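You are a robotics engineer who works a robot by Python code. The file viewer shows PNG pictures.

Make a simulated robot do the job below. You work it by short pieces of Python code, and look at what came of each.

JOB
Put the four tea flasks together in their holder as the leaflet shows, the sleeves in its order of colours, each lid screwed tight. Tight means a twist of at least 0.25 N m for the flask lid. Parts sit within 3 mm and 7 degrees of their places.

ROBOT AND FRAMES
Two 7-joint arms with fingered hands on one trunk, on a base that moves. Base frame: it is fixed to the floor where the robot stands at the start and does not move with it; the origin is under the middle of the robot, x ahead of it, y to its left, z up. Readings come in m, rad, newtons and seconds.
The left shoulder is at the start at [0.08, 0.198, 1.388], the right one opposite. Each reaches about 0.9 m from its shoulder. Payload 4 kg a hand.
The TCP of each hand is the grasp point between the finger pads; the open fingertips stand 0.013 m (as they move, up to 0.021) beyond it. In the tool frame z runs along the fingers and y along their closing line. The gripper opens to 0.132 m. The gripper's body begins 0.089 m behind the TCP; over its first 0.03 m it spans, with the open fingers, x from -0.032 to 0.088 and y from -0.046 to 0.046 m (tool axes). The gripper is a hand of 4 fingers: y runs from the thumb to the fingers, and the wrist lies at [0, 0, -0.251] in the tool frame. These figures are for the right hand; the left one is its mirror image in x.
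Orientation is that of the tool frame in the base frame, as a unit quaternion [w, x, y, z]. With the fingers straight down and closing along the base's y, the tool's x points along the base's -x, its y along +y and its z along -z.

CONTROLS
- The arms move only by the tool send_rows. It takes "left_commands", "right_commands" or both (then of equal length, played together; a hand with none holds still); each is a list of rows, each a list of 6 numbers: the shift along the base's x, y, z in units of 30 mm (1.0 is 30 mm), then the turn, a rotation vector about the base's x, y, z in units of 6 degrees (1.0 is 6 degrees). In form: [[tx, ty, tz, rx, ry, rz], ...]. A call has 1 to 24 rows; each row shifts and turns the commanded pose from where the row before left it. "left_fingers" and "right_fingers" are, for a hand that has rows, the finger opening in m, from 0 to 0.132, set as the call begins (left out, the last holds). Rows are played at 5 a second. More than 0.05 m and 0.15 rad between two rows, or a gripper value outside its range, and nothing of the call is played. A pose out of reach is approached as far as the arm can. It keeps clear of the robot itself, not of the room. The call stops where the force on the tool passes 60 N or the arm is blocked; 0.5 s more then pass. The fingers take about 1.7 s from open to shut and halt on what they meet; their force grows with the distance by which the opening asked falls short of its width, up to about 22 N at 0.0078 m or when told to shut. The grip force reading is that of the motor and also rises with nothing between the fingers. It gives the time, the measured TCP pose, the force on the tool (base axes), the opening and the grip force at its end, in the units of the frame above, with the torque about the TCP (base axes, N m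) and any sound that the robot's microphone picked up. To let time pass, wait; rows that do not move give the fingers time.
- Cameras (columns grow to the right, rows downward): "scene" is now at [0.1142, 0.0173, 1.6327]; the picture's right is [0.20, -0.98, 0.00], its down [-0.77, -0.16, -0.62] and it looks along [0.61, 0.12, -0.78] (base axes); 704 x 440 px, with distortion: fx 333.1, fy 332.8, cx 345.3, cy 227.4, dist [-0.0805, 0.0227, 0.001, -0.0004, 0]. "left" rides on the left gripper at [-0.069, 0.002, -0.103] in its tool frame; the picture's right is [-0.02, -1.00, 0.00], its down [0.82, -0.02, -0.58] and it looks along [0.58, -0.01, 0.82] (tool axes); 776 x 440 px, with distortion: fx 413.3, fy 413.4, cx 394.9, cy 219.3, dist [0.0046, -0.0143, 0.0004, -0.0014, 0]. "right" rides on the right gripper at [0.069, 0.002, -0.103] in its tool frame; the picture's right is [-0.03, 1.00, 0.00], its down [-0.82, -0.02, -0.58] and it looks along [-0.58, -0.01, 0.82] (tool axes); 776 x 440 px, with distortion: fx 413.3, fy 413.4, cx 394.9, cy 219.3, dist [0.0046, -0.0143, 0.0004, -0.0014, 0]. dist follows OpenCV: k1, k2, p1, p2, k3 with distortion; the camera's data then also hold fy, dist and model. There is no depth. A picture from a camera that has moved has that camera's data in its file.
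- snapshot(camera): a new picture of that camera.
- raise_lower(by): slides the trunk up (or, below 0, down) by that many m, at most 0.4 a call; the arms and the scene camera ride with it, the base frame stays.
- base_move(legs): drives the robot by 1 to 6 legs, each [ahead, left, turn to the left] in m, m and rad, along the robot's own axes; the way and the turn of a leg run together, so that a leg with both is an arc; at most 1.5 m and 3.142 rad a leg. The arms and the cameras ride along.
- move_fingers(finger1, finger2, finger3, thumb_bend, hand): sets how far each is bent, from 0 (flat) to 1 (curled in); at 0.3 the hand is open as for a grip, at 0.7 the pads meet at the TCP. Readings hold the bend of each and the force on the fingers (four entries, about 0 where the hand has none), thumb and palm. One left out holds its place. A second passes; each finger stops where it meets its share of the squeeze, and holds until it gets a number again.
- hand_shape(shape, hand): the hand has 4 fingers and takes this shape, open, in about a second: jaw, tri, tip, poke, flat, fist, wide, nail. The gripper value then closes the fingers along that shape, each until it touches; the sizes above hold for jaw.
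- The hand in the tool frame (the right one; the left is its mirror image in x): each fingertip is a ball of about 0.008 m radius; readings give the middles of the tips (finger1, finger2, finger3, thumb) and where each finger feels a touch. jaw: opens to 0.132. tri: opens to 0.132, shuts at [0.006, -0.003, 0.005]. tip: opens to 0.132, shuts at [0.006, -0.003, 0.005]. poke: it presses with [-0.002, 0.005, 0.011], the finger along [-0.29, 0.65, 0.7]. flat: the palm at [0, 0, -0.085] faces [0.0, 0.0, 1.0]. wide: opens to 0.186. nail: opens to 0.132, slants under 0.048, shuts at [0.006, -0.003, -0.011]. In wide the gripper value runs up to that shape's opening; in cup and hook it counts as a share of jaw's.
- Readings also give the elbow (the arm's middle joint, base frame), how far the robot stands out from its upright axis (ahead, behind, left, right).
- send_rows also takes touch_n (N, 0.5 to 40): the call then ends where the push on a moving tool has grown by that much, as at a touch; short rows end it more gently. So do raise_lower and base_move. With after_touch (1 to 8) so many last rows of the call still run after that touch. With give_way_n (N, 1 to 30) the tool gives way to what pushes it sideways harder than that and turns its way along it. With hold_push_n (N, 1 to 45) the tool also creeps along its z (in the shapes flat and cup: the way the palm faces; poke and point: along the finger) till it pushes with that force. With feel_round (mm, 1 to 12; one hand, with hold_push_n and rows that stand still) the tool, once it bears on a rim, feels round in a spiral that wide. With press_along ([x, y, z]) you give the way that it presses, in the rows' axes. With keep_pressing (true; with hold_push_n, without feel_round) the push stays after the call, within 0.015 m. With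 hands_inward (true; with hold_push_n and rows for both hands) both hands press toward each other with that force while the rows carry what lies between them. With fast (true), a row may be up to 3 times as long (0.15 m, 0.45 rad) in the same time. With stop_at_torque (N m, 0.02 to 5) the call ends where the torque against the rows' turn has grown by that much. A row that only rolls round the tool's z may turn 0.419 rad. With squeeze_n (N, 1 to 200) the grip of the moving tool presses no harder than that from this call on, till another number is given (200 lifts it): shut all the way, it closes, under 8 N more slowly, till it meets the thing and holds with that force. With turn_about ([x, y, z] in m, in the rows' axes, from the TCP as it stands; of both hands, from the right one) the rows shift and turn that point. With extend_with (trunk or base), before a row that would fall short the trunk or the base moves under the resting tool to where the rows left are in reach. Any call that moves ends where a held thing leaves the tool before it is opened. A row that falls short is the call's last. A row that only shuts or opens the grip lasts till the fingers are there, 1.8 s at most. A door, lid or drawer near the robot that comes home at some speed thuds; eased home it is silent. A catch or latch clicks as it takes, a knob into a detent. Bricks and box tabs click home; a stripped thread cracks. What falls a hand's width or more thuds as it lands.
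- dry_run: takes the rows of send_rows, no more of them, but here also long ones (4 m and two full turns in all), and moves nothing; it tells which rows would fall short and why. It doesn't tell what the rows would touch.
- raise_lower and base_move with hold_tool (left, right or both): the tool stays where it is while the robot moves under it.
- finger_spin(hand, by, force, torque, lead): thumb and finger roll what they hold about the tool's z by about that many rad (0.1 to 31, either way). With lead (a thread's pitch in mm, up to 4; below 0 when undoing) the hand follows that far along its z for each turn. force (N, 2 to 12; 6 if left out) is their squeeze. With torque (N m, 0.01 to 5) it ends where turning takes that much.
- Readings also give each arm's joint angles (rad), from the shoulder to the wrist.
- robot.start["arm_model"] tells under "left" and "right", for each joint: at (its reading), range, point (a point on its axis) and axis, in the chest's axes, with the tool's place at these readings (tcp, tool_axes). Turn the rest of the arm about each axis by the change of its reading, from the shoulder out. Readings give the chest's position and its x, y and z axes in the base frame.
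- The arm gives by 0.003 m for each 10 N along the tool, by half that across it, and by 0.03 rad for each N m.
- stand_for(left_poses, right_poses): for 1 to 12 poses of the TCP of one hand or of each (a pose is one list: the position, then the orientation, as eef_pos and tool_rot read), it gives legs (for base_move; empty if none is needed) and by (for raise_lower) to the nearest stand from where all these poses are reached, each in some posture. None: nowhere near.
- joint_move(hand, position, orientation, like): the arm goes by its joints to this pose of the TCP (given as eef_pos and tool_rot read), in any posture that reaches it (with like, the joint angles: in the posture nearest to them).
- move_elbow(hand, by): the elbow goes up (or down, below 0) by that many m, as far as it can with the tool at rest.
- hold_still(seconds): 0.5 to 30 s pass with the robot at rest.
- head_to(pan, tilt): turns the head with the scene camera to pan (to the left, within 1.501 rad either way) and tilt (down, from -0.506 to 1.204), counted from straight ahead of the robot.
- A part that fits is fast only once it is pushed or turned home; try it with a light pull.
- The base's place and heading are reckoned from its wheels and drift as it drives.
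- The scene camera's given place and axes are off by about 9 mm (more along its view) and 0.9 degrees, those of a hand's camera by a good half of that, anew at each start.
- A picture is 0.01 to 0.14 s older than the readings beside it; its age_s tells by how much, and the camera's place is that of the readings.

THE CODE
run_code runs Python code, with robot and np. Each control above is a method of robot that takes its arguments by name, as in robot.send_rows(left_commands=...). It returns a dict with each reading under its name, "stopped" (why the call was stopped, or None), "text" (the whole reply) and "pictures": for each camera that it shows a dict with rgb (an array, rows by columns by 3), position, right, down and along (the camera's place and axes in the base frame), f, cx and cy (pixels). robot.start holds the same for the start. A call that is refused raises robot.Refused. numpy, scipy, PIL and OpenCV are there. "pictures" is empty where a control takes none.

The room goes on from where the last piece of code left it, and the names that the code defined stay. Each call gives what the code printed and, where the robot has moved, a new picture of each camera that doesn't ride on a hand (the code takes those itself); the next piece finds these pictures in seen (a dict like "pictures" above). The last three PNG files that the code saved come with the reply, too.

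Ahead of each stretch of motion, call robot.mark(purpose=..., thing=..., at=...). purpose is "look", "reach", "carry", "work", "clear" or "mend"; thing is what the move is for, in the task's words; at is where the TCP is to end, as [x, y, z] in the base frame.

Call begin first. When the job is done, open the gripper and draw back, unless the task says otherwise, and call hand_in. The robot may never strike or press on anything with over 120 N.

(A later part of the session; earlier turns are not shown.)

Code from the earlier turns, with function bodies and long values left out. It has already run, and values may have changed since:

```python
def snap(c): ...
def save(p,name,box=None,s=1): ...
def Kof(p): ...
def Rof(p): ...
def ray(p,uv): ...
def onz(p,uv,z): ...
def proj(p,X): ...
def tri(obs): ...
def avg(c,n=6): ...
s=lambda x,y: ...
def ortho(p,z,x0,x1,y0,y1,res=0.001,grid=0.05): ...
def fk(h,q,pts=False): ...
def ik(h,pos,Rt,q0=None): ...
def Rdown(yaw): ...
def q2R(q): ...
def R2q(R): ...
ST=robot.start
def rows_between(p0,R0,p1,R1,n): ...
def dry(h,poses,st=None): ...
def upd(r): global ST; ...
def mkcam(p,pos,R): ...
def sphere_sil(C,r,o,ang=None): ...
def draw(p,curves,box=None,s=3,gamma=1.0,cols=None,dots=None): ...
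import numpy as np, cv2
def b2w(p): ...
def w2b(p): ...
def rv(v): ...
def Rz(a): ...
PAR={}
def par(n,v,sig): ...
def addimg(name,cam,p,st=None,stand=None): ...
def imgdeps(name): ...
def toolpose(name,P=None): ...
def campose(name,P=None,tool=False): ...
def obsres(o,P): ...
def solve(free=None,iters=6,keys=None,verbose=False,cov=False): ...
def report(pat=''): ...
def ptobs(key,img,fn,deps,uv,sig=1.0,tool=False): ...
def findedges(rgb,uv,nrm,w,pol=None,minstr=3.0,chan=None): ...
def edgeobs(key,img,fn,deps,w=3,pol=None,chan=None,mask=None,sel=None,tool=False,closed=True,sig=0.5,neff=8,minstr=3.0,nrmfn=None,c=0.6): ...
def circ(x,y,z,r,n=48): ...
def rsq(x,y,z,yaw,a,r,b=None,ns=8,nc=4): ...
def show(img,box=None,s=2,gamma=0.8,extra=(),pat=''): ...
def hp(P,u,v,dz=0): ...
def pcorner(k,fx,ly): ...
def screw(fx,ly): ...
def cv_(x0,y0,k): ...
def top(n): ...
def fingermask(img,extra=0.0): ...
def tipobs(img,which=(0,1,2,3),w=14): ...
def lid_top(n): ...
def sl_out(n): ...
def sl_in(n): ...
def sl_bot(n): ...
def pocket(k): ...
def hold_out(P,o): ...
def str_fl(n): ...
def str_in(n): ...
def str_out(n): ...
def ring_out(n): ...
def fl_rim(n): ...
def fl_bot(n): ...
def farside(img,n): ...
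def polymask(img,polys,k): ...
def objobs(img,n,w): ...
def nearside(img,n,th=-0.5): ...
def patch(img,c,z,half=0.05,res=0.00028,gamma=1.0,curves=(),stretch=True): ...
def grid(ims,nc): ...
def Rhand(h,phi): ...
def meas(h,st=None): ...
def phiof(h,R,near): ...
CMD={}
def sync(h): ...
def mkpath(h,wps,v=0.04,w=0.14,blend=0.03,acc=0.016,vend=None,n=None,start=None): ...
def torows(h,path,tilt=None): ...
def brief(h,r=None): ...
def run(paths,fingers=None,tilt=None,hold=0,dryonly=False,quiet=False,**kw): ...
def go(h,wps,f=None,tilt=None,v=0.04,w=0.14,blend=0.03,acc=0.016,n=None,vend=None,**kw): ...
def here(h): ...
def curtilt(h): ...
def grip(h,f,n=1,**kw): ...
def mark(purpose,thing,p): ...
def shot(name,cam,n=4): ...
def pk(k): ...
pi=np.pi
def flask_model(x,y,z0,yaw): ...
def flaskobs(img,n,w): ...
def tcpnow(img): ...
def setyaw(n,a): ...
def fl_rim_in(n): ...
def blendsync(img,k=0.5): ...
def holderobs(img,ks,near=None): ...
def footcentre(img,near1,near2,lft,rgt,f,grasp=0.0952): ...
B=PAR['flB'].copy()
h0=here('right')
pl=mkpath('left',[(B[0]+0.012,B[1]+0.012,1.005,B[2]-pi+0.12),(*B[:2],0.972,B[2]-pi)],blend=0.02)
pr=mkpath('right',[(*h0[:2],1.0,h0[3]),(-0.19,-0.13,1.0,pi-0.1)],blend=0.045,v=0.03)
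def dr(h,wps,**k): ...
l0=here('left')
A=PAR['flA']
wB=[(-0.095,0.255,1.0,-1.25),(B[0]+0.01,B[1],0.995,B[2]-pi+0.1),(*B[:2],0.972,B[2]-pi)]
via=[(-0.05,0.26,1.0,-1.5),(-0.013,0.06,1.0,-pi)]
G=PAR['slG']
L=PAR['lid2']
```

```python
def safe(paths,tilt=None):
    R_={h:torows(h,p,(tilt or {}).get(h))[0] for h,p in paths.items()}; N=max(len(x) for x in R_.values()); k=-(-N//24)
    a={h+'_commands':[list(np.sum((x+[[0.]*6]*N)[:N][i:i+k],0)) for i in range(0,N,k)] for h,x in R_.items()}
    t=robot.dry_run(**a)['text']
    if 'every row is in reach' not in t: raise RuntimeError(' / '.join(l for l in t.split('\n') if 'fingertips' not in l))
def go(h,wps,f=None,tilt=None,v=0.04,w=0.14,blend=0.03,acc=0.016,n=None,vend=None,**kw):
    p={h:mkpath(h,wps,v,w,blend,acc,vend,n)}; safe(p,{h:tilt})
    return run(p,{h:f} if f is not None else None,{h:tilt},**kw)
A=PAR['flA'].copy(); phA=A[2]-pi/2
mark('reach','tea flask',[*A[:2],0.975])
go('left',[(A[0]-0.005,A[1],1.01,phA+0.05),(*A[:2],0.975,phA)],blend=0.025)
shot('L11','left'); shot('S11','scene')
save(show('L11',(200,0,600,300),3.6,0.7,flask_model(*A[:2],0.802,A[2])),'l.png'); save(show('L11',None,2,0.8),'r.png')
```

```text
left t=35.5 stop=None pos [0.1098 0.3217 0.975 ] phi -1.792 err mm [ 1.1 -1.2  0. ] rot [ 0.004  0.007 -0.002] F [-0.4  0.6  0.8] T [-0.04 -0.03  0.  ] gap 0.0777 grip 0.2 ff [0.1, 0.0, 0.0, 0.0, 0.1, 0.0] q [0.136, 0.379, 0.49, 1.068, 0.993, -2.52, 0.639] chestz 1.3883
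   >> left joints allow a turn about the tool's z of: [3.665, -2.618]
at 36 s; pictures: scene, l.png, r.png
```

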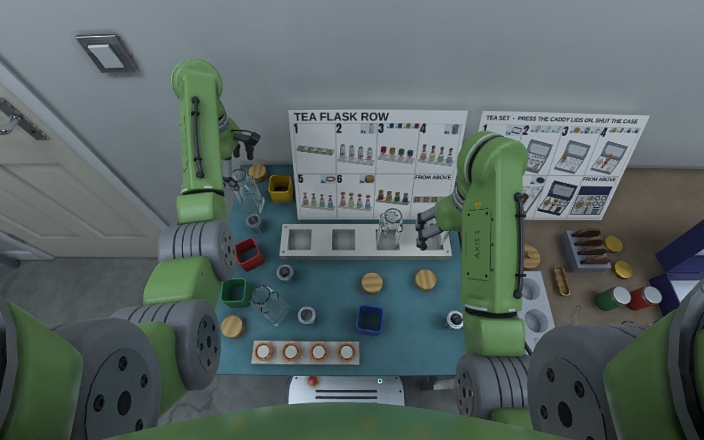

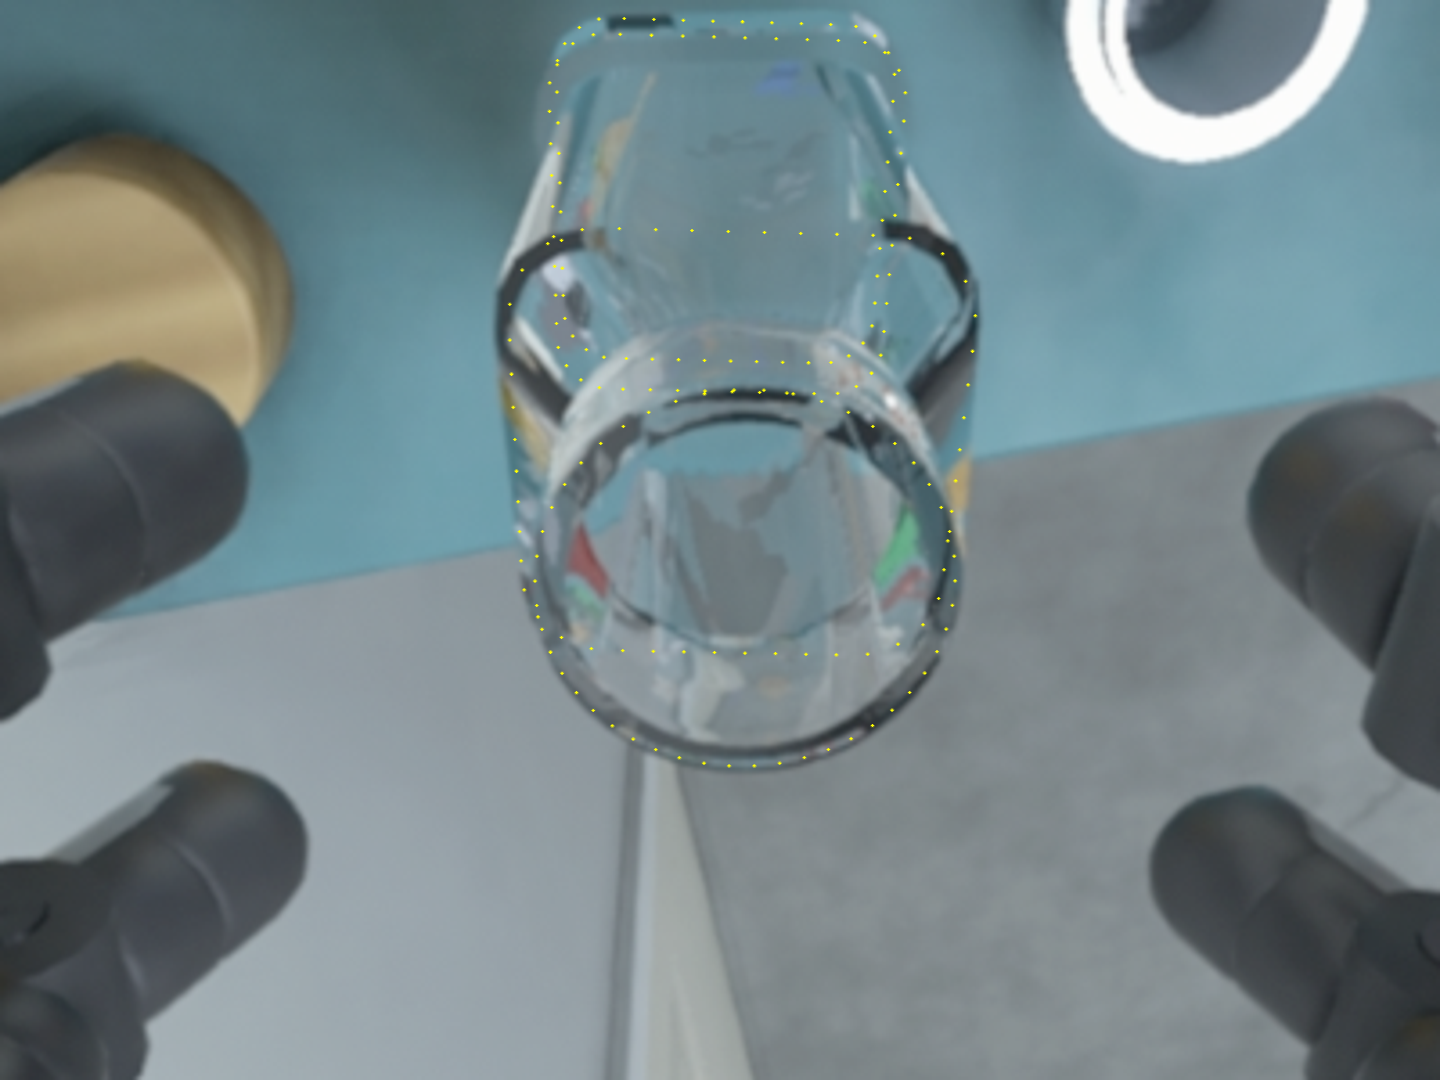

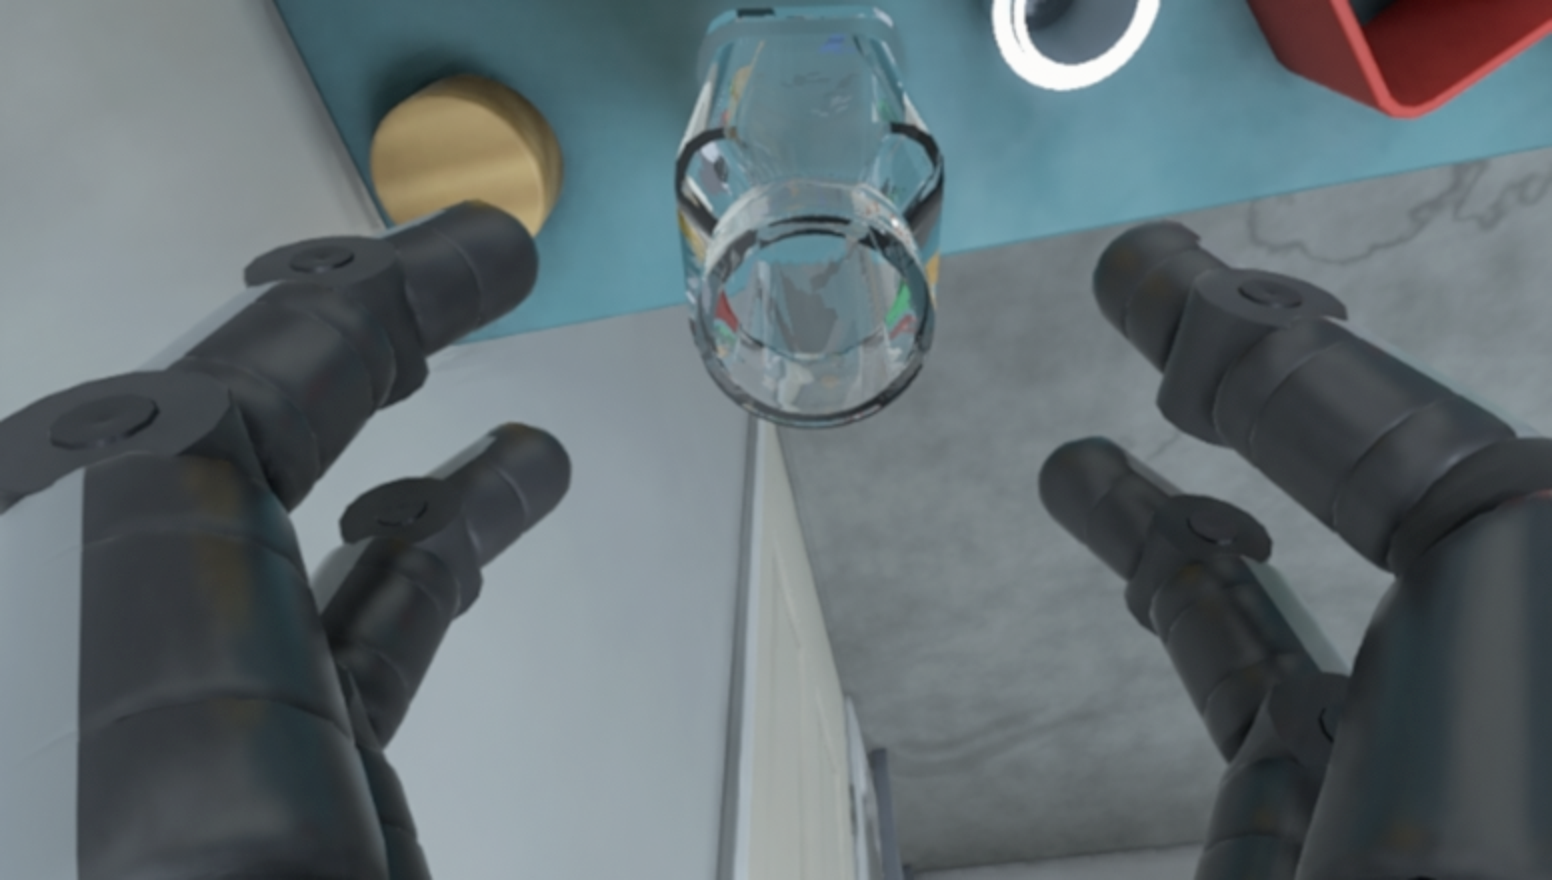

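```python
for w in (3,2):
    for n in 'lid2 slG slR'.split(): objobs('L10',n,w)
    for n in 'lid1 str1 slR'.split(): objobs('L11',n,w)
    tipobs('L11',(0,1,2,3),w)
    edgeobs('flArim','L11',fl_rim('flA'),['flA','fldim'],w,pol=1,sig=0.7)
    sd=solve(iters=2)
report('L1'); setyaw('flA',-0.16); A=PAR['flA'].copy(); print(A,PAR['m_left'],sd['m_left'])
blendsync('L11',0.8); phA=A[2]-pi/2
mark('reach','tea flask',[*A[:2],0.897])
go('left',[(*A[:2],0.957,phA),(*A[:2],0.897,phA)],v=0.025)
grip('left',0.0)
shot('L12','left'); blendsync('L12',0.5)
P1=pk(1); h0=here('left'); tg=P1.copy(); ph=-pi+PAR['hold'][3]
mark('carry','tea flask',[*tg[:2],0.932])
go('left',[(*h0[:2],0.98,h0[3]),(0.02,0.25,0.98,-2.7),(*tg[:2],0.975,ph),(*tg[:2],0.932,ph)],v=0.035,blend=[0.025,0.05,0.025])
shot('L13','left')
holderobs('L13',[2],1); report('L13'); print(toolpose('L13')[0],P1)
save(show('L13',(250,0,550,130),5,0.8),'l.png'); save(show('L13',None,2,0.8),'r.png')
```

```text
L1:tip3 n=18 med=0.11 rms=0.40 | L1:lid2 n=48 med=0.07 rms=0.40 | L1:slGo n=26 med=0.01 rms=0.24 | L1:slGi n=48 med=-0.18 rms=0.21 | L1:str2f n=28 med=-0.02 rms=0.11 | L1:str2i n=30 med=0.04 rms=0.11 | L1:ring1 n=25 med=0.22 rms=0.64 | L1:slGb n=12 med=0.15 rms=0.43 | L10:lid2 n=47 med=0.08 rms=0.38 | L10:slGo n=26 med=-0.06 rms=0.22 | L10:slGi n=48 med=-0.14 rms=0.24 | L10:slRo n=20 med=0.09 rms=0.22 | L10:slRi n=20 med=-0.17 rms=0.22 | L11:lid1 n=29 med=-0.04 rms=0.47 | L11:str1f n=24 med=-0.13 rms=0.17 | L11:str1i n=24 med=0.09 rms=0.13 | L11:slRo n=9 med=0.07 rms=0.21 | L11:slRi n=16 med=-0.03 rms=0.14 | L11:tip0 n=4 med=-0.31 rms=1.09 | L11:tip1 n=17 med=-0.18 rms=0.45 | L11:tip2 n=17 med=0.02 rms=0.45 | L11:tip3 n=17 med=0.03 rms=0.25 | L11:flArim n=47 med=-0.19 rms=0.74 | 
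[ 0.1084  0.3234 -0.16  ] [-0.003   0.0027  0.0031  0.0024  0.0003 -0.0036] [0.0003 0.0003 0.0003 0.0016 0.0017 0.0011]
tcp [0.1091 0.3214 0.9746] dev mm [ 0.5 -1.5 -0.4]
left t=37.1 stop=None pos [0.1087 0.3236 0.895 ] phi -1.734 err mm [ 0.3  0.2 -2. ] rot [ 0.     0.    -0.003] F [0.1 0.3 0.3] T [-0.01  0.01  0.  ] gap 0.0777 grip 0.1 ff [0.0, 0.0, 0.0, 0.1, 0.0, 0.1] q [0.143, 0.408, 0.297, 1.042, 0.761, -2.173, 0.454] chestz 1.3883
   >> left joints allow a turn about the tool's z of: [3.491, -2.618]
left t=39.2 stop=None pos [0.108  0.3231 0.8944] phi -1.734 err mm [-0.4 -0.3 -2.6] rot [ 0.     0.    -0.003] F [0.2 0.3 0. ] T [ 0.   -0.01  0.01] gap 0.046 grip 22.1 ff [19.3, 18.7, 17.9, 0.0, 20.1, 0.1] q [0.143, 0.408, 0.297, 1.044, 0.759, -2.171, 0.454] chestz 1.3883
   >> left_mean force: [-0.02, 0.15, 0.03]
   >> left_touch: [[-0.0183, 0.0266, 0.0051], [0.0167, 0.0256, 0.0045], [0.0165, -0.0249, 0.005], [-0.0185, -0.0256, 0.005]]
   >> right_mean force: [0.16, -0.09, -0.17]
   >> left joints allow a turn about the tool's z of: [3.491, -2.618]
tcp [0.1077 0.3233 0.8949] dev mm [-0.7 -0.1 -2.1]
left t=43.5 stop=None pos [-0.0097  0.1742  0.9305] phi -3.139 err mm [ 2.5 -1.1 -1.5] rot [-0.     0.002  0.004] F [-0.1  0.5 -2.5] T [ 0.    0.   -0.01] gap 0.0462 grip 22.0 ff [19.3, 18.5, 17.9, 0.0, 20.0, 0.0] q [-0.195, -0.049, 0.531, 1.513, 1.11, -2.653, -0.262] chestz 1.3912
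   >> left_touch: [[-0.0174, 0.0257, 0.0053], [0.0171, 0.0258, 0.0051], [0.0168, -0.0244, 0.0053], [-0.0181, -0.026, 0.0057]]
   >> left joints allow a turn about the tool's z of: [2.793, -3.665]
L13:p2 n=27 med=0.22 rms=0.76 | L13:p1 n=8 med=0.06 rms=0.15 | L13:hout n=8 med=0.14 rms=0.14 | 
[-0.0111  0.1743  0.932 ] [-0.0122  0.1753  0.8296]
at 44 s; pictures: scene, l.png, r.png
```

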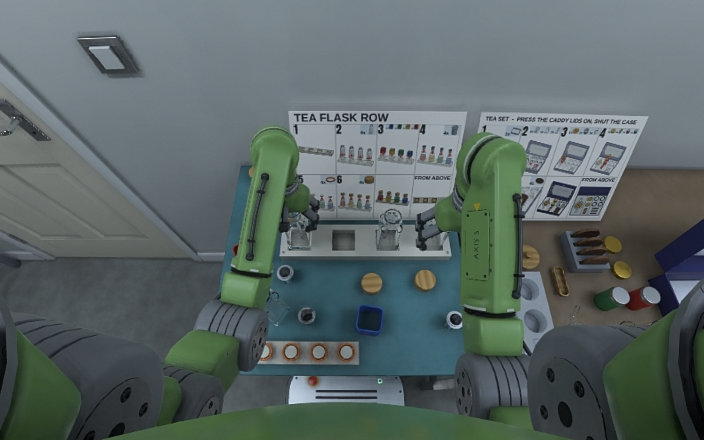

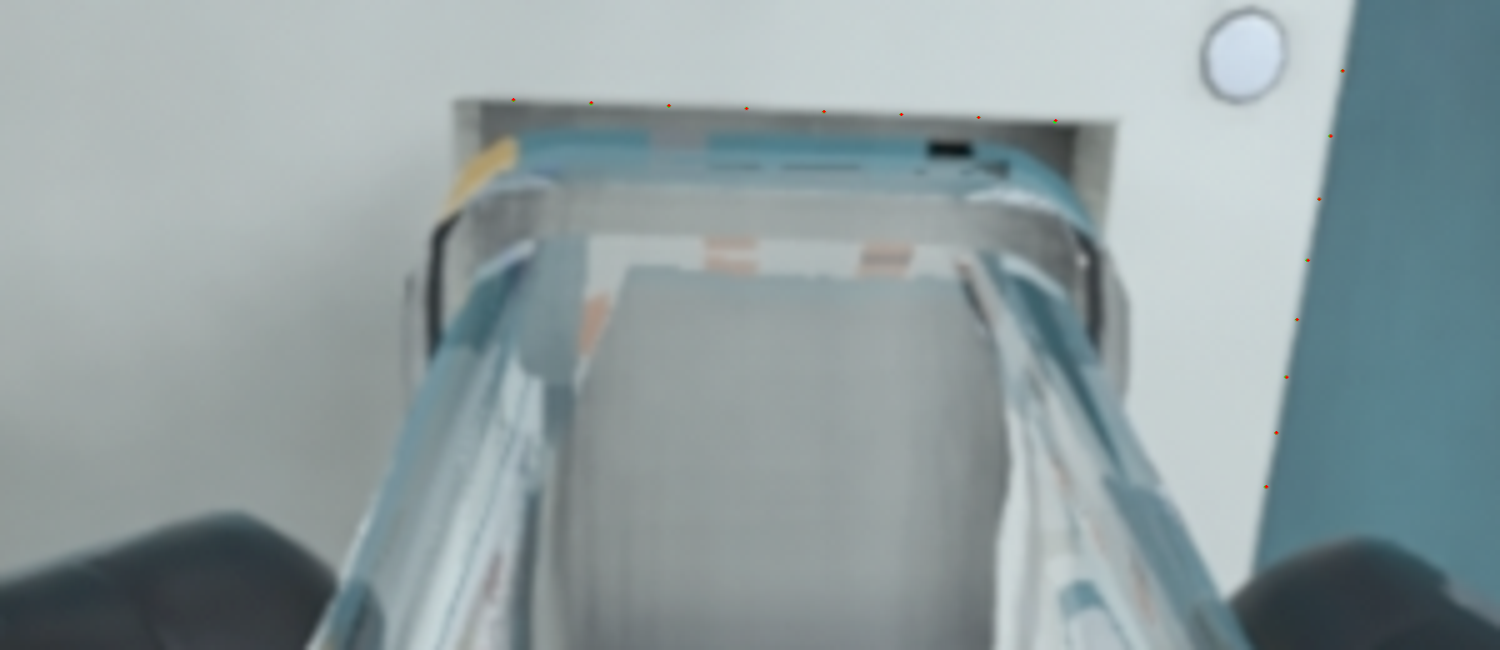

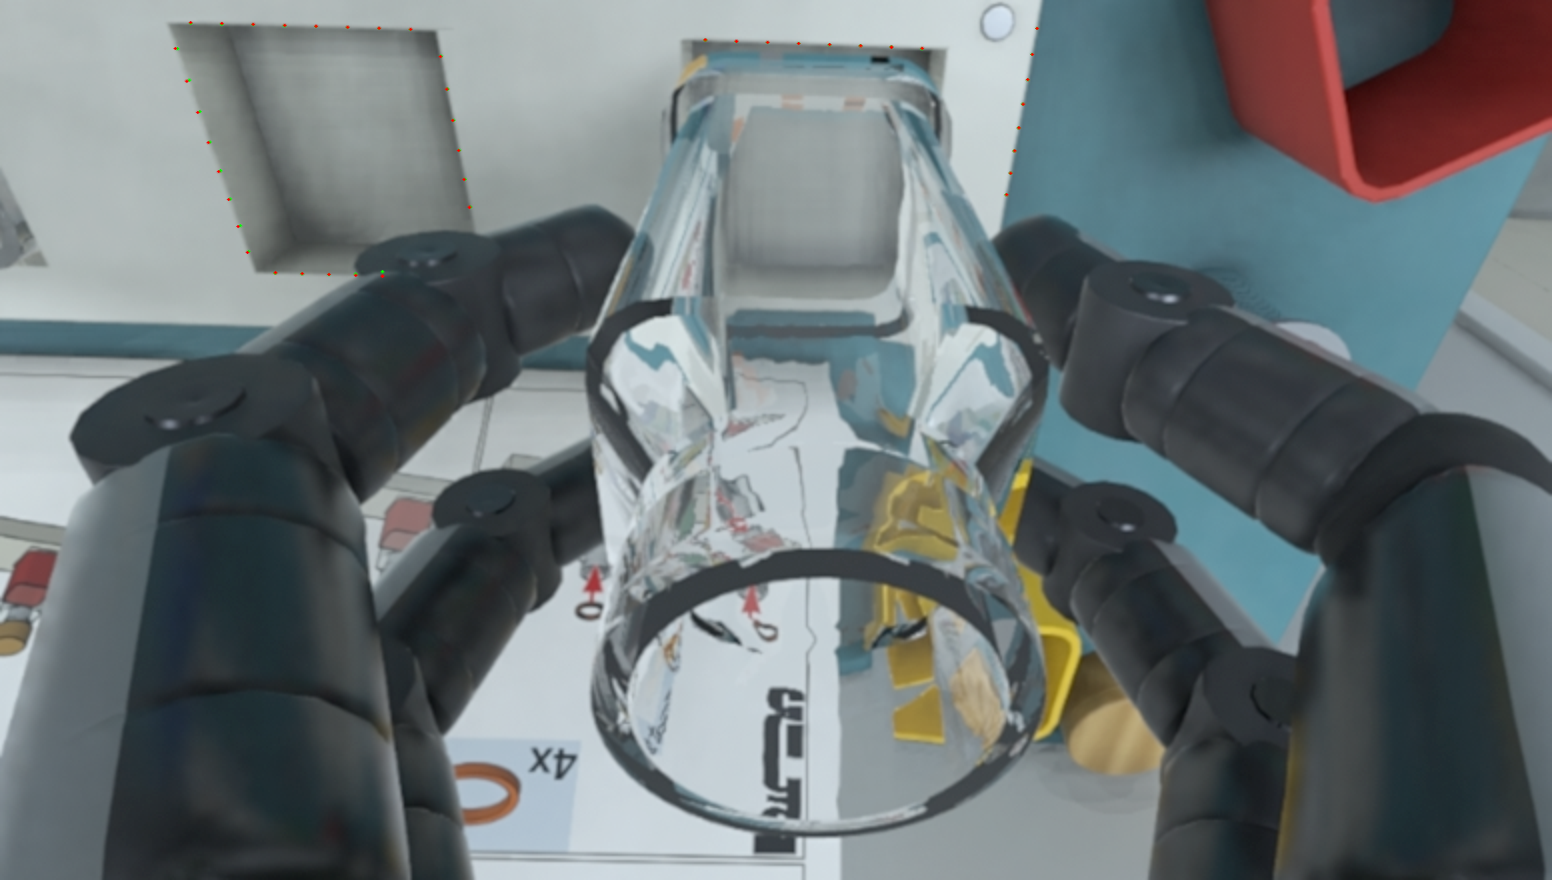

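```python
print(PAR['n_L13'])
ce,yw=footcentre('L13',(560,131),(900,141),(401,330),(1130,340),cv_(250,0,5),0.0932)
d=P1[:2]-ce; print(d)
h0=here('left'); tg=h0[:2]+d; ph=h0[3]+PAR['hold'][3]-yw*0.7
mark('carry','tea flask',[*tg,0.902])
r=go('left',[(*tg,0.931,ph),(*tg,0.895,ph)],v=0.005,blend=0.0005,touch_n=5)
```

```text
[-0.0007  0.      0.0006 -0.0002  0.0004 -0.0002]
foot centre [-0.0124  0.1736] rel tcp [-0.0013 -0.0006] yaw 0.007050670632585898 half 0.029605483813880243
[0.0002 0.0016]
left t=45.8 stop=stopped in row 8 (left hand): the force on the tool changed by as much as was asked; the commanded pose now lies on the row's line, as far along as the tool got pos [-0.0116  0.177   0.9035] phi -3.145 err mm [0.4 0.1 8.5] rot [-0.004  0.004  0.003] F [ 0.5 -0.7 -1.9] T [-0.02  0.01 -0.01] gap 0.0459 grip 22.4 ff [20.6, 18.7, 18.2, 0.0, 21.1, 0.0] q [-0.19, -0.019, 0.419, 1.527, 0.986, -2.499, -0.4] chestz 1.3903
   >> left_touch: [[-0.0188, 0.0268, 0.004], [0.0168, 0.026, 0.005], [0.0173, -0.0242, 0.0043], [-0.0186, -0.0263, 0.0052]]
   >> left joints allow a turn about the tool's z of: [2.618, -3.665]
   >> stopped in row 8 (left hand): the force on the tool changed by as much as was asked; the commanded pose now lies on the row's line, as far along as the tool got
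at 46 s; pictures: scene
```

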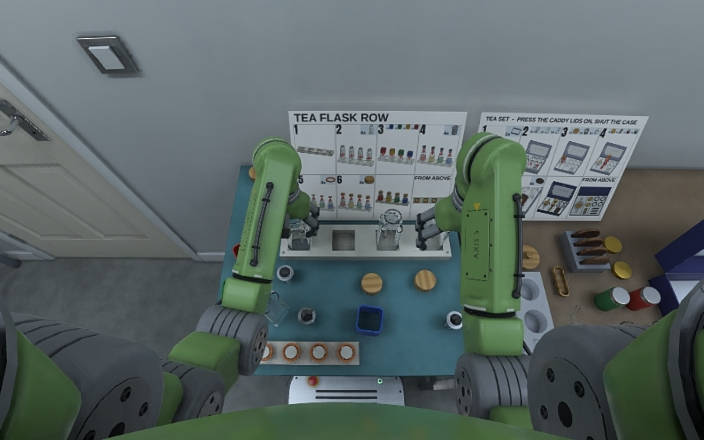

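```python
mark('clear','tea flask',here('left'))
grip('left',0.078)
B=PAR['flB'].copy(); h0=here('left'); phB=B[2]-1.5*pi
mark('reach','tea flask',[*B[:2],0.97])
go('left',[(*h0[:2],0.995,h0[3]),(B[0]+0.01,B[1]-0.005,0.99,phB),(*B[:2],0.97,phB)],blend=[0.035,0.02])
shot('L14','left'); shot('S14','scene')
save(show('L14',(200,0,600,300),3.6,0.7,flask_model(*B[:2],0.802,B[2])),'l.png'); save(show('L14',None,2,0.8),'r.png')
```

```text
left t=47.2 stop=None pos [-0.0109  0.1771  0.9027] phi -3.145 err mm [ 0.7  0.1 -0.8] rot [ 0.002  0.    -0.   ] F [ 0.7 -0.3 -0.3] T [0.01 0.02 0.02] gap 0.0771 grip 0.1 ff [0.0, 0.0, 0.0, 0.0, 0.0, 0.0] q [-0.188, -0.019, 0.417, 1.527, 0.984, -2.498, -0.403] chestz 1.3918
   >> left_mean force: [0.45, -0.38, 0.16]
   >> right_mean force: [0.13, -0.09, 0.15]
   >> left joints allow a turn about the tool's z of: [2.618, -3.665]
left t=49.6 stop=None pos [-0.1944  0.2332  0.9681] phi -3.760 err mm [ 0.5  1.4 -1.9] rot [-0.003 -0.005  0.002] F [ 0.4  0.4 -0.6] T [-0.02  0.02 -0.01] gap 0.0775 grip 0.0 ff [0.0, 0.1, 0.1, 0.1, 0.0, 0.1] q [-0.082, -0.827, 0.846, 2.035, 1.255, -2.812, -0.853] chestz 1.391
   >> left joints allow a turn about the tool's z of: [2.094, -4.189]
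at 50 s; pictures: scene, l.png, r.png
```

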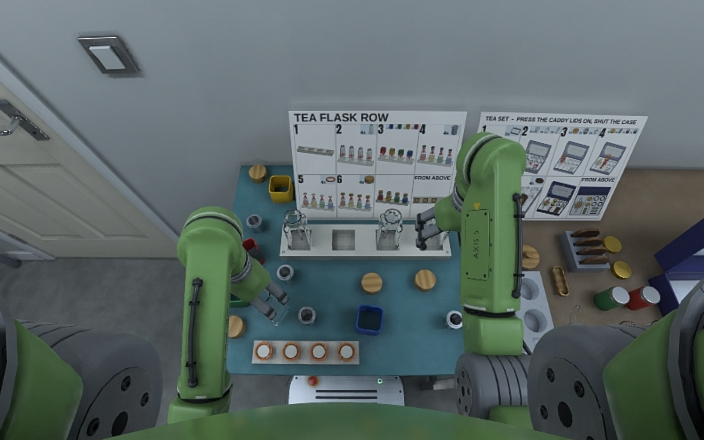

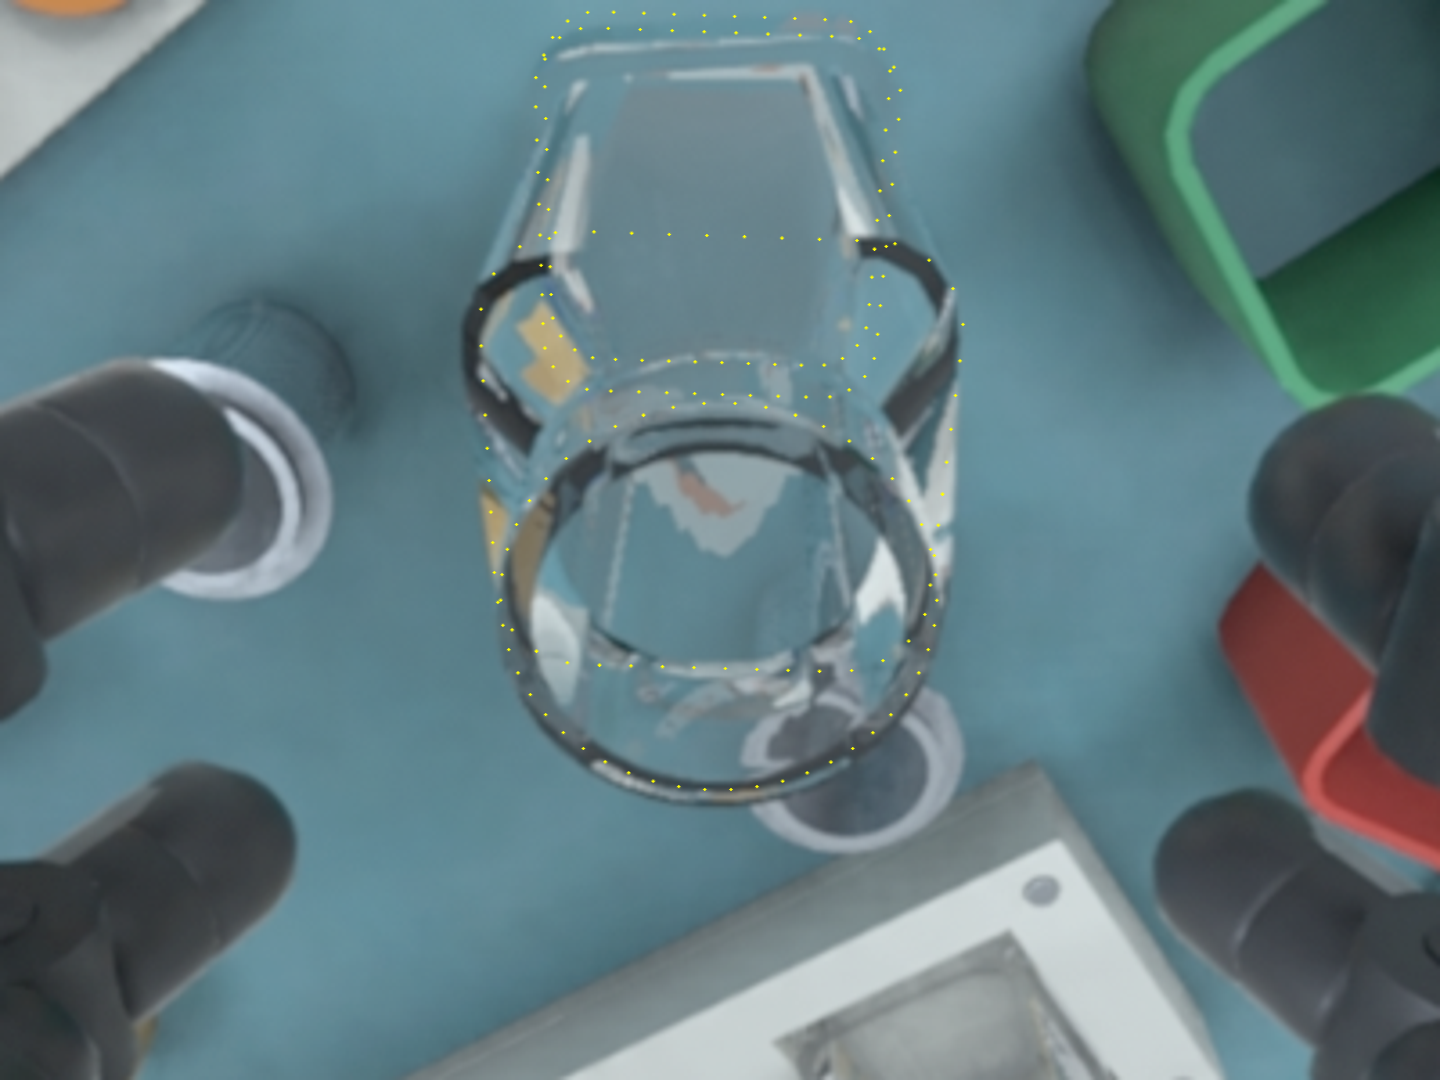

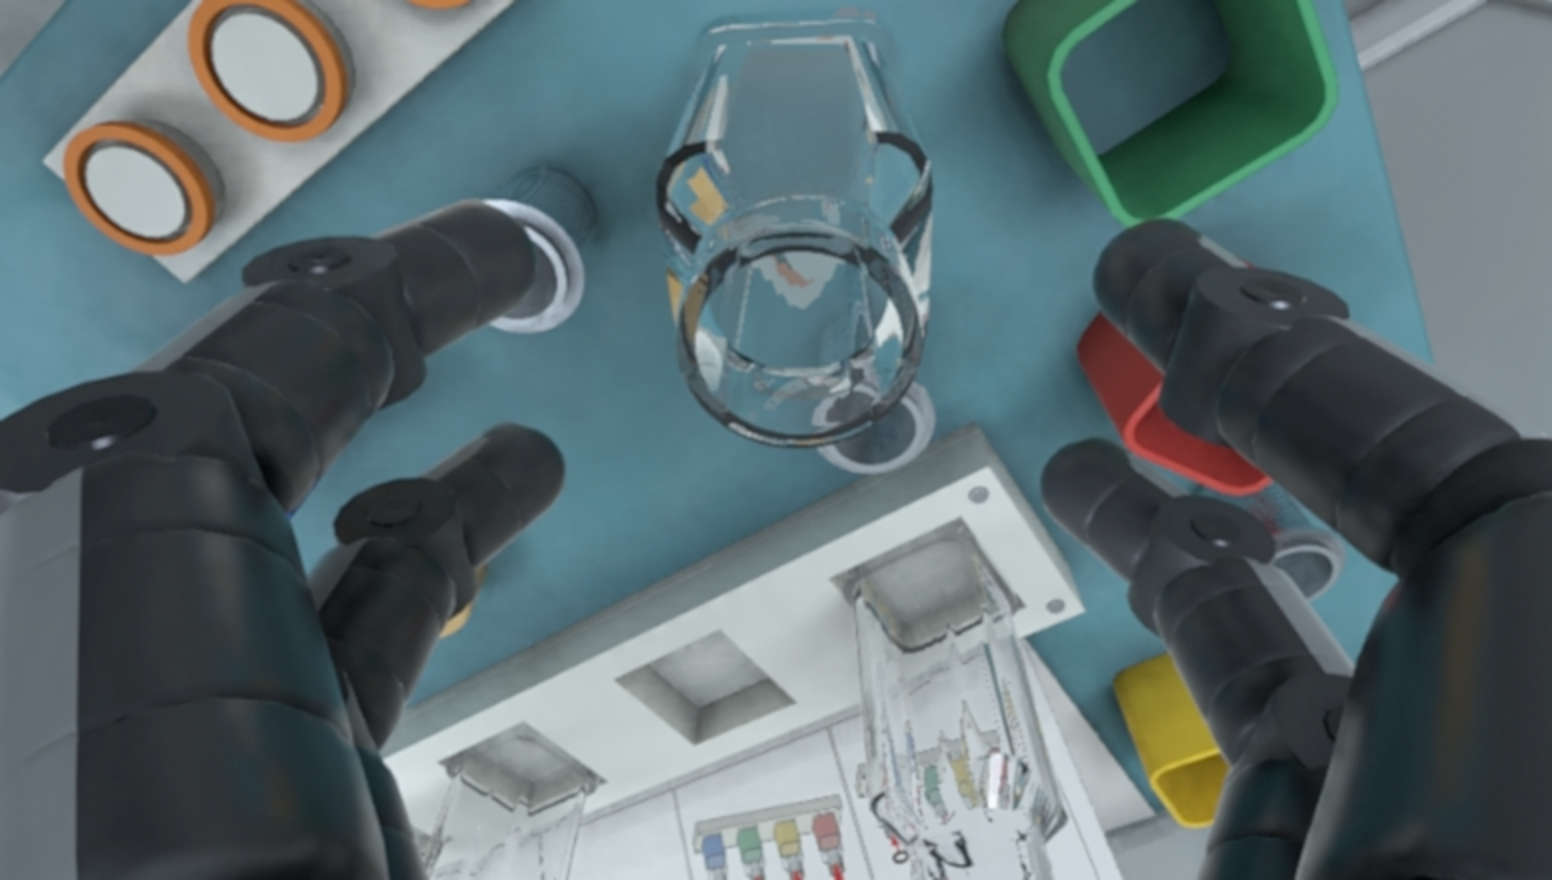

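```python
for w in (5,3,2):
    for n in 'slG ring3 ring4 p2 str3'.split(): objobs('L14',n,min(w,3))
    edgeobs('hout','L14',hold_out,['hold','hout'],min(w,3),pol=-1,sig=0.6,sel=lambda X,uv,n:(X[:,0]<-0.05)|(np.abs(X[:,1])>0.215))
    edgeobs('flBrim','L14',fl_rim('flB'),['flB','fldim'],w,pol=1,sig=0.7)
    sd=solve(iters=2)
report('L14'); setyaw('flB',1.04); B=PAR['flB'].copy(); print(B,PAR['m_left'],sd['m_left'],PAR['hold'])
blendsync('L14',0.8); phB=B[2]-1.5*pi
mark('reach','tea flask',[*B[:2],0.897])
go('left',[(*B[:2],0.955,phB),(*B[:2],0.897,phB)],v=0.025)
grip('left',0.0)
shot('L15','left'); gz=blendsync('L15',0.5)[2]-PAR['tab'][0]
P2=pk(2); h0=here('left'); tg=P2.copy(); ph=-pi+PAR['hold'][3]
mark('carry','tea flask',[*tg[:2],0.932])
go('left',[(*h0[:2],0.975,h0[3]),(-0.10,0.08,0.975,-3.25),(*tg[:2],0.97,ph),(*tg[:2],0.932,ph)],v=0.035,blend=[0.02,0.05,0.025])
shot('L16','left')
holderobs('L16',[],2); report('L16'); print(toolpose('L16')[0],P2,gz)
save(show('L16',(250,0,550,130),5,0.8),'l.png'); save(show('L16',None,2,0.8),'r.png')
```

```text
L14:slGo n=15 med=0.05 rms=0.28 | L14:slGi n=32 med=-0.19 rms=0.29 | L14:ring3 n=21 med=0.29 rms=0.68 | L14:ring4 n=26 med=0.09 rms=0.96 | L14:p2 n=32 med=0.14 rms=0.16 | L14:str3f n=19 med=-0.03 rms=0.11 | L14:hout n=13 med=-0.03 rms=0.16 | L14:flBrim n=40 med=0.71 rms=1.29 | L14:str3i n=3 med=-0.10 rms=0.10 | 
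[-0.1942  0.2315  1.04  ] [-0.0028  0.0028  0.003   0.0028 -0.0014 -0.0041] [0.0002 0.0002 0.0003 0.001  0.0011 0.0009] [-0.0122  0.0028  0.8293 -0.0011]
tcp [-0.1941  0.2333  0.9688] dev mm [ 0.8  1.6 -1.2]
left t=51.0 stop=None pos [-0.1946  0.2312  0.8967] phi -3.677 err mm [-0.4 -0.3 -0.3] rot [ 0.004 -0.001 -0.004] F [ 0.7 -0.4  0.4] T [-0.01  0.03 -0.02] gap 0.0775 grip 0.0 ff [0.0, 0.0, 0.0, 0.0, 0.0, 0.1] q [-0.105, -0.672, 0.511, 2.046, 0.916, -2.414, -1.082] chestz 1.3905
   >> left joints allow a turn about the tool's z of: [1.92, -4.189]
left t=52.7 stop=None pos [-0.1946  0.231   0.8968] phi -3.677 err mm [-0.5 -0.5 -0.2] rot [ 0.004 -0.001 -0.004] F [ 0.4  0.2 -0.1] T [ 0.05 -0.02  0.02] gap 0.0465 grip 22.0 ff [12.6, 12.4, 12.5, 0.0, 12.7, 0.1] q [-0.105, -0.674, 0.511, 2.047, 0.915, -2.41, -1.084] chestz 1.3905
   >> left_mean force: [0.15, -0.05, 0.12]
   >> left_touch: [[-0.0172, 0.0259, 0.005], [0.0174, 0.0257, 0.0047], [0.0176, -0.0255, 0.0054], [-0.0167, -0.0262, 0.0055]]
   >> right_mean force: [0.13, 0.2, -0.03]
   >> left joints allow a turn about the tool's z of: [1.92, -4.189]
tcp [-0.1943  0.2305  0.8968] dev mm [-0.2 -1.  -0.2]
left t=55.9 stop=None pos [-0.0127  0.0586  0.9311] phi -3.143 err mm [-0.5 -1.7 -0.9] rot [ 0.004  0.006 -0.   ] F [-0.4  1.  -2.9] T [ 0.04 -0.02 -0.01] gap 0.0462 grip 21.5 ff [20.0, 19.7, 19.5, 0.0, 20.9, 0.0] q [-0.463, -0.133, 0.972, 0.981, 0.843, -2.304, -0.264] chestz 1.3945
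   >> left_touch: [[-0.0184, 0.0262, 0.0054], [0.0172, 0.0257, 0.0051], [0.0172, -0.026, 0.0044], [-0.018, -0.0257, 0.0047]]
   >> left joints allow a turn about the tool's z of: [2.967, -3.491]
L16:p2 n=8 med=0.00 rms=0.14 | L16:hout n=8 med=0.02 rms=0.97 | 
[-0.0119  0.0589  0.9314] [-0.0121  0.0603  0.8293] 0.09592287864936289
at 56 s; pictures: scene, l.png, r.png
```

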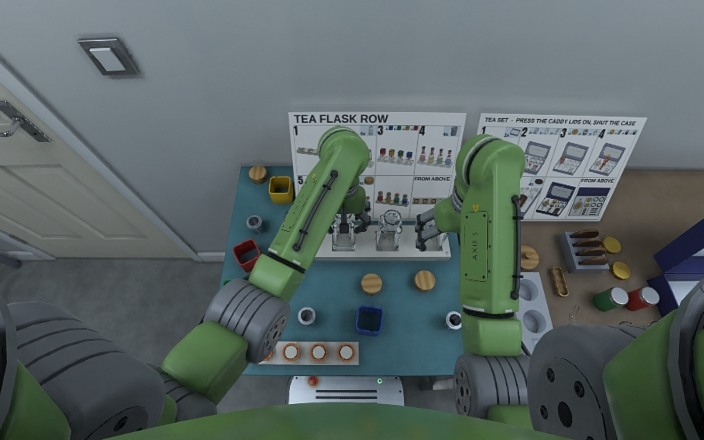

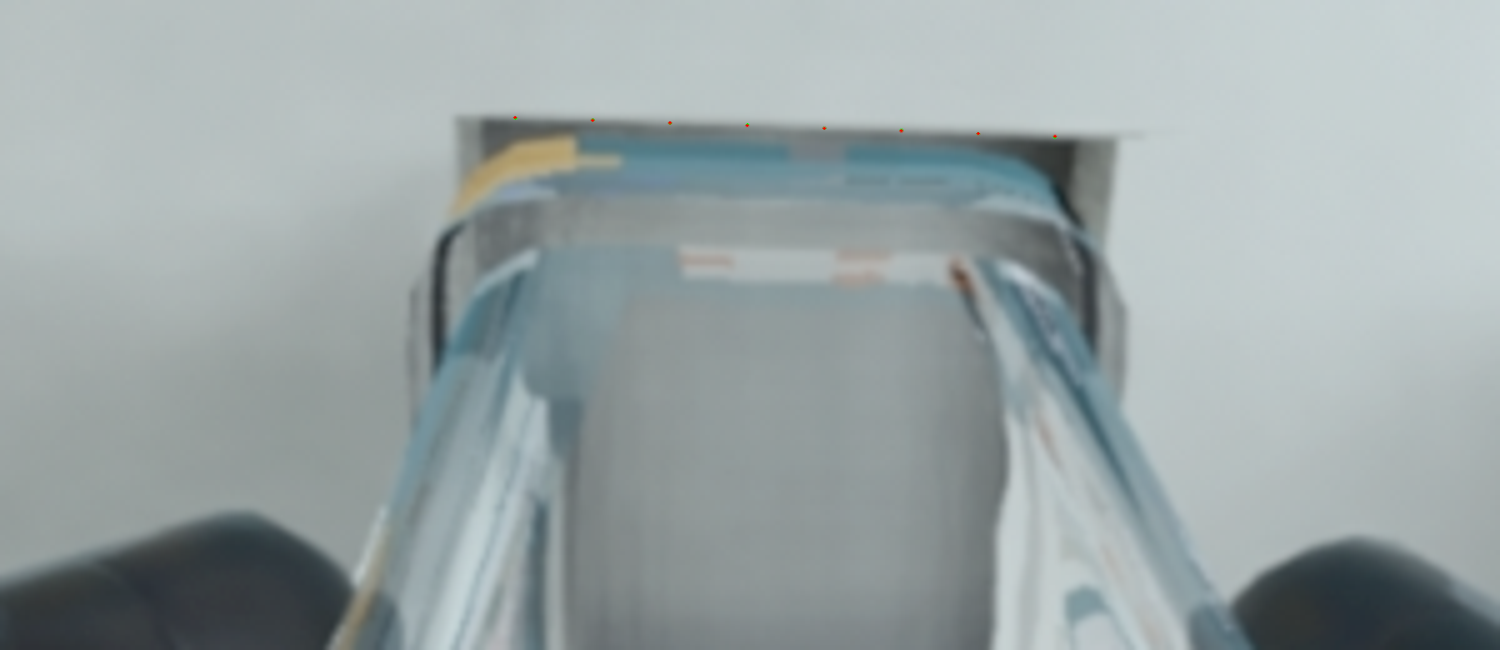

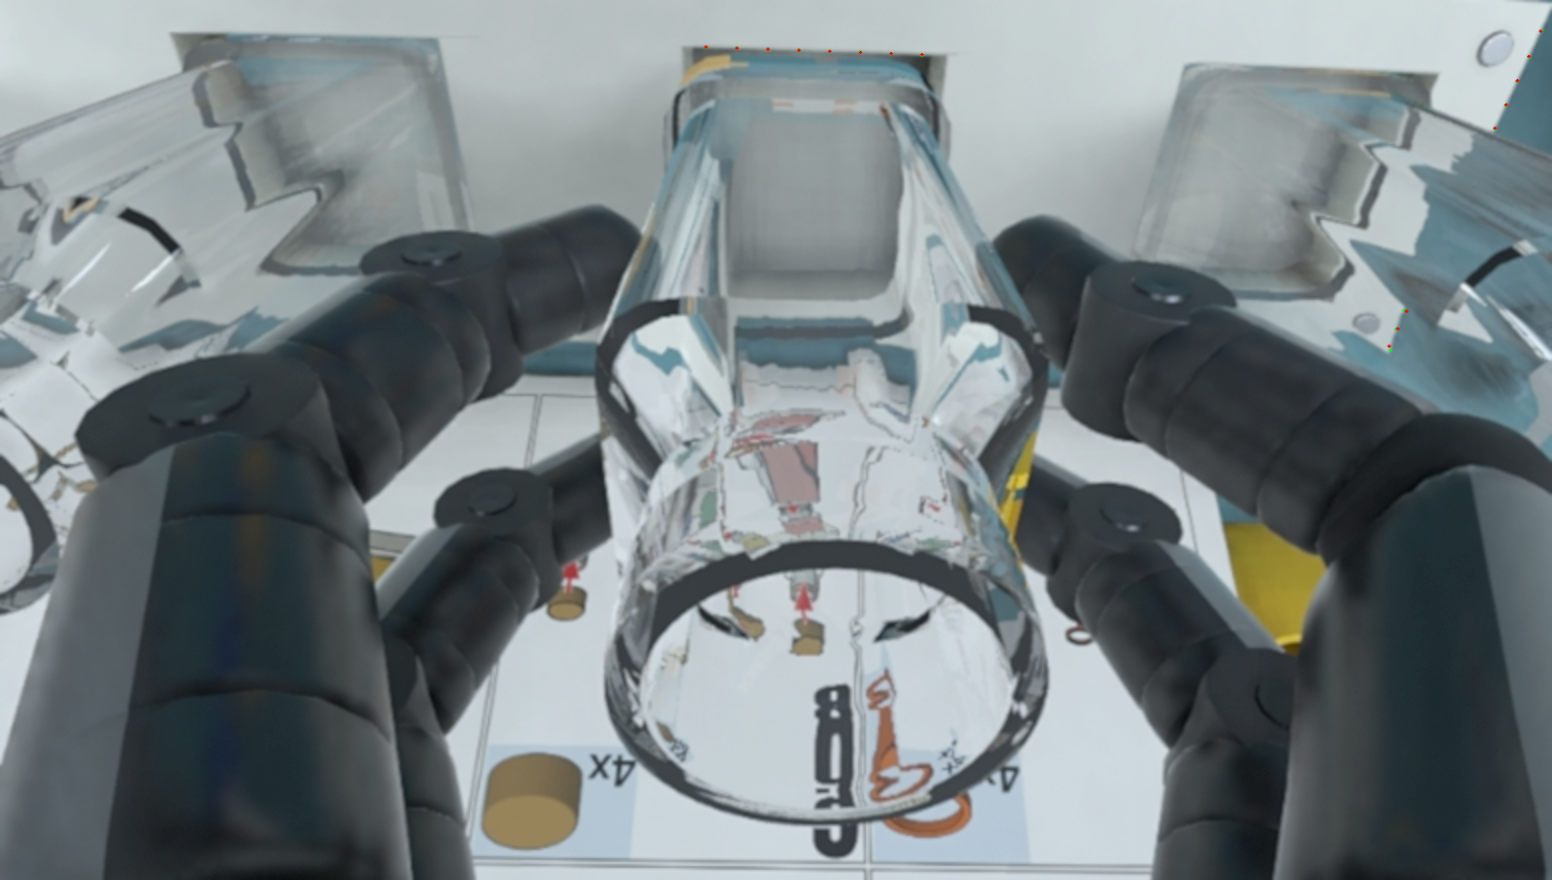

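```python
ce,yw=footcentre('L16',(600,137),(900,147),(406,350),(1127,350),cv_(250,0,5),0.0955)
print('pocket corners',onz(campose('L16'),cv_(250,0,5)(456,115),0.8293),onz(campose('L16'),cv_(250,0,5)(1117,138),0.8293))
d=P2[:2]-ce; print(d)
h0=here('left'); tg=h0[:2]+d; ph=h0[3]+PAR['hold'][3]-yw*0.7
mark('carry','tea flask',[*tg,0.904])
r=go('left',[(*tg,0.9315,ph),(*tg,0.897,ph)],v=0.005,blend=0.0005,touch_n=5)
```

```text
foot centre [-0.0128  0.0586] rel tcp [-0.0009 -0.0003] yaw -4.1497867482167364e-05 half 0.029811770319692524
pocket corners [-0.0422  0.0305  0.8293] [-0.0421  0.0906  0.8293]
[0.0007 0.0016]
left t=58.1 stop=stopped in row 8 (left hand): the force on the tool changed by as much as was asked; the commanded pose now lies on the row's line, as far along as the tool got pos [-0.0119  0.0609  0.9045] phi -3.143 err mm [-0.5 -1.   7.5] rot [0.004 0.006 0.001] F [-0.  -0.4 -0.4] T [ 0.02  0.01 -0.06] gap 0.0463 grip 21.9 ff [20.8, 20.2, 20.4, 0.0, 21.3, 0.0] q [-0.457, -0.11, 0.892, 0.979, 0.778, -2.204, -0.333] chestz 1.3945
   >> left_touch: [[-0.018, 0.026, 0.0051], [0.0176, 0.026, 0.0059], [0.0169, -0.0262, 0.0047], [-0.0177, -0.0258, 0.0046]]
   >> left joints allow a turn about the tool's z of: [2.793, -3.491]
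   >> stopped in row 8 (left hand): the force on the tool changed by as much as was asked; the commanded pose now lies on the row's line, as far along as the tool got
at 58 s; pictures: scene
```

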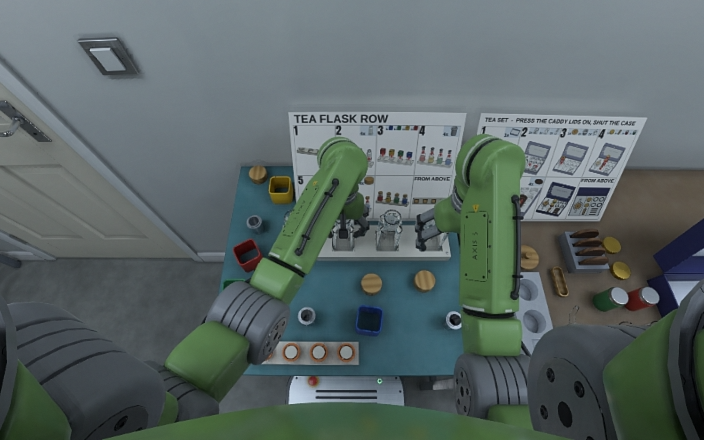

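```python
mark('clear','tea flask',here('left'))
grip('left',0.083)
S=PAR['slR'].copy(); h0=here('left'); ph=S[2]-pi
mark('reach','red sleeve',[*S[:2],0.90])
go('left',[(*h0[:2],1.005,h0[3]),(*S[:2],1.0,ph),(*S[:2],0.90,ph)],blend=[0.035,0.04])
shot('L17','left'); shot('S17','scene')
for w in (3,2):
    for n in 'slR str1'.split(): objobs('L17',n,w)
    edgeobs('hout','L17',hold_out,['hold','hout'],w,pol=-1,sig=0.6,sel=lambda X,uv,n:(np.abs(X[:,1])>0.215))
    sd=solve(iters=2)
report('L17'); print(PAR['slR'],PAR['sldim'],PAR['tab'],PAR['n_L17'])
save(show('L17',None,2,0.8),'l.png')
```

```text
left t=59.4 stop=None pos [-0.0121  0.061   0.9048] phi -3.143 err mm [-0.2  0.2  0.3] rot [0. 0. 0.] F [ 0.1  0.3 -0.6] T [-0.01  0.01  0.02] gap 0.0816 grip 0.1 ff [0.0, 0.1, 0.1, 0.0, 0.0, 0.0] q [-0.457, -0.11, 0.892, 0.979, 0.778, -2.204, -0.333] chestz 1.3946
   >> left_mean force: [0.09, -0.03, -0.07]
   >> right_mean force: [0.29, 0.0, -0.26]
   >> left joints allow a turn about the tool's z of: [2.793, -3.491]
left t=62.6 stop=None pos [-0.0553  0.3057  0.901 ] phi -2.611 err mm [-0.2 -0.4  1. ] rot [ 0.003 -0.003 -0.005] F [-0.2 -0.6 -0.6] T [-0.03  0.02 -0.04] gap 0.0819 grip 0.0 ff [0.0, 0.0, 0.1, 0.2, 0.1, 0.0] q [0.154, -0.489, 1.051, 1.234, 0.805, -2.25, -0.386] chestz 1.3904
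   >> left joints allow a turn about the tool's z of: [2.793, -2.967]
L17:slRo n=25 med=0.03 rms=0.27 | L17:slRi n=48 med=-0.33 rms=0.43 | L17:str1f n=29 med=0.04 rms=0.16 | L17:str1i n=30 med=-0.13 rms=0.17 | 
[-0.0552  0.3061  0.5362] [0.8548 0.0295 0.0121 0.0031] [0.801] [ 0.0002 -0.0003 -0.0007 -0.0001  0.0002 -0.0002]
at 63 s; pictures: scene, l.png
```

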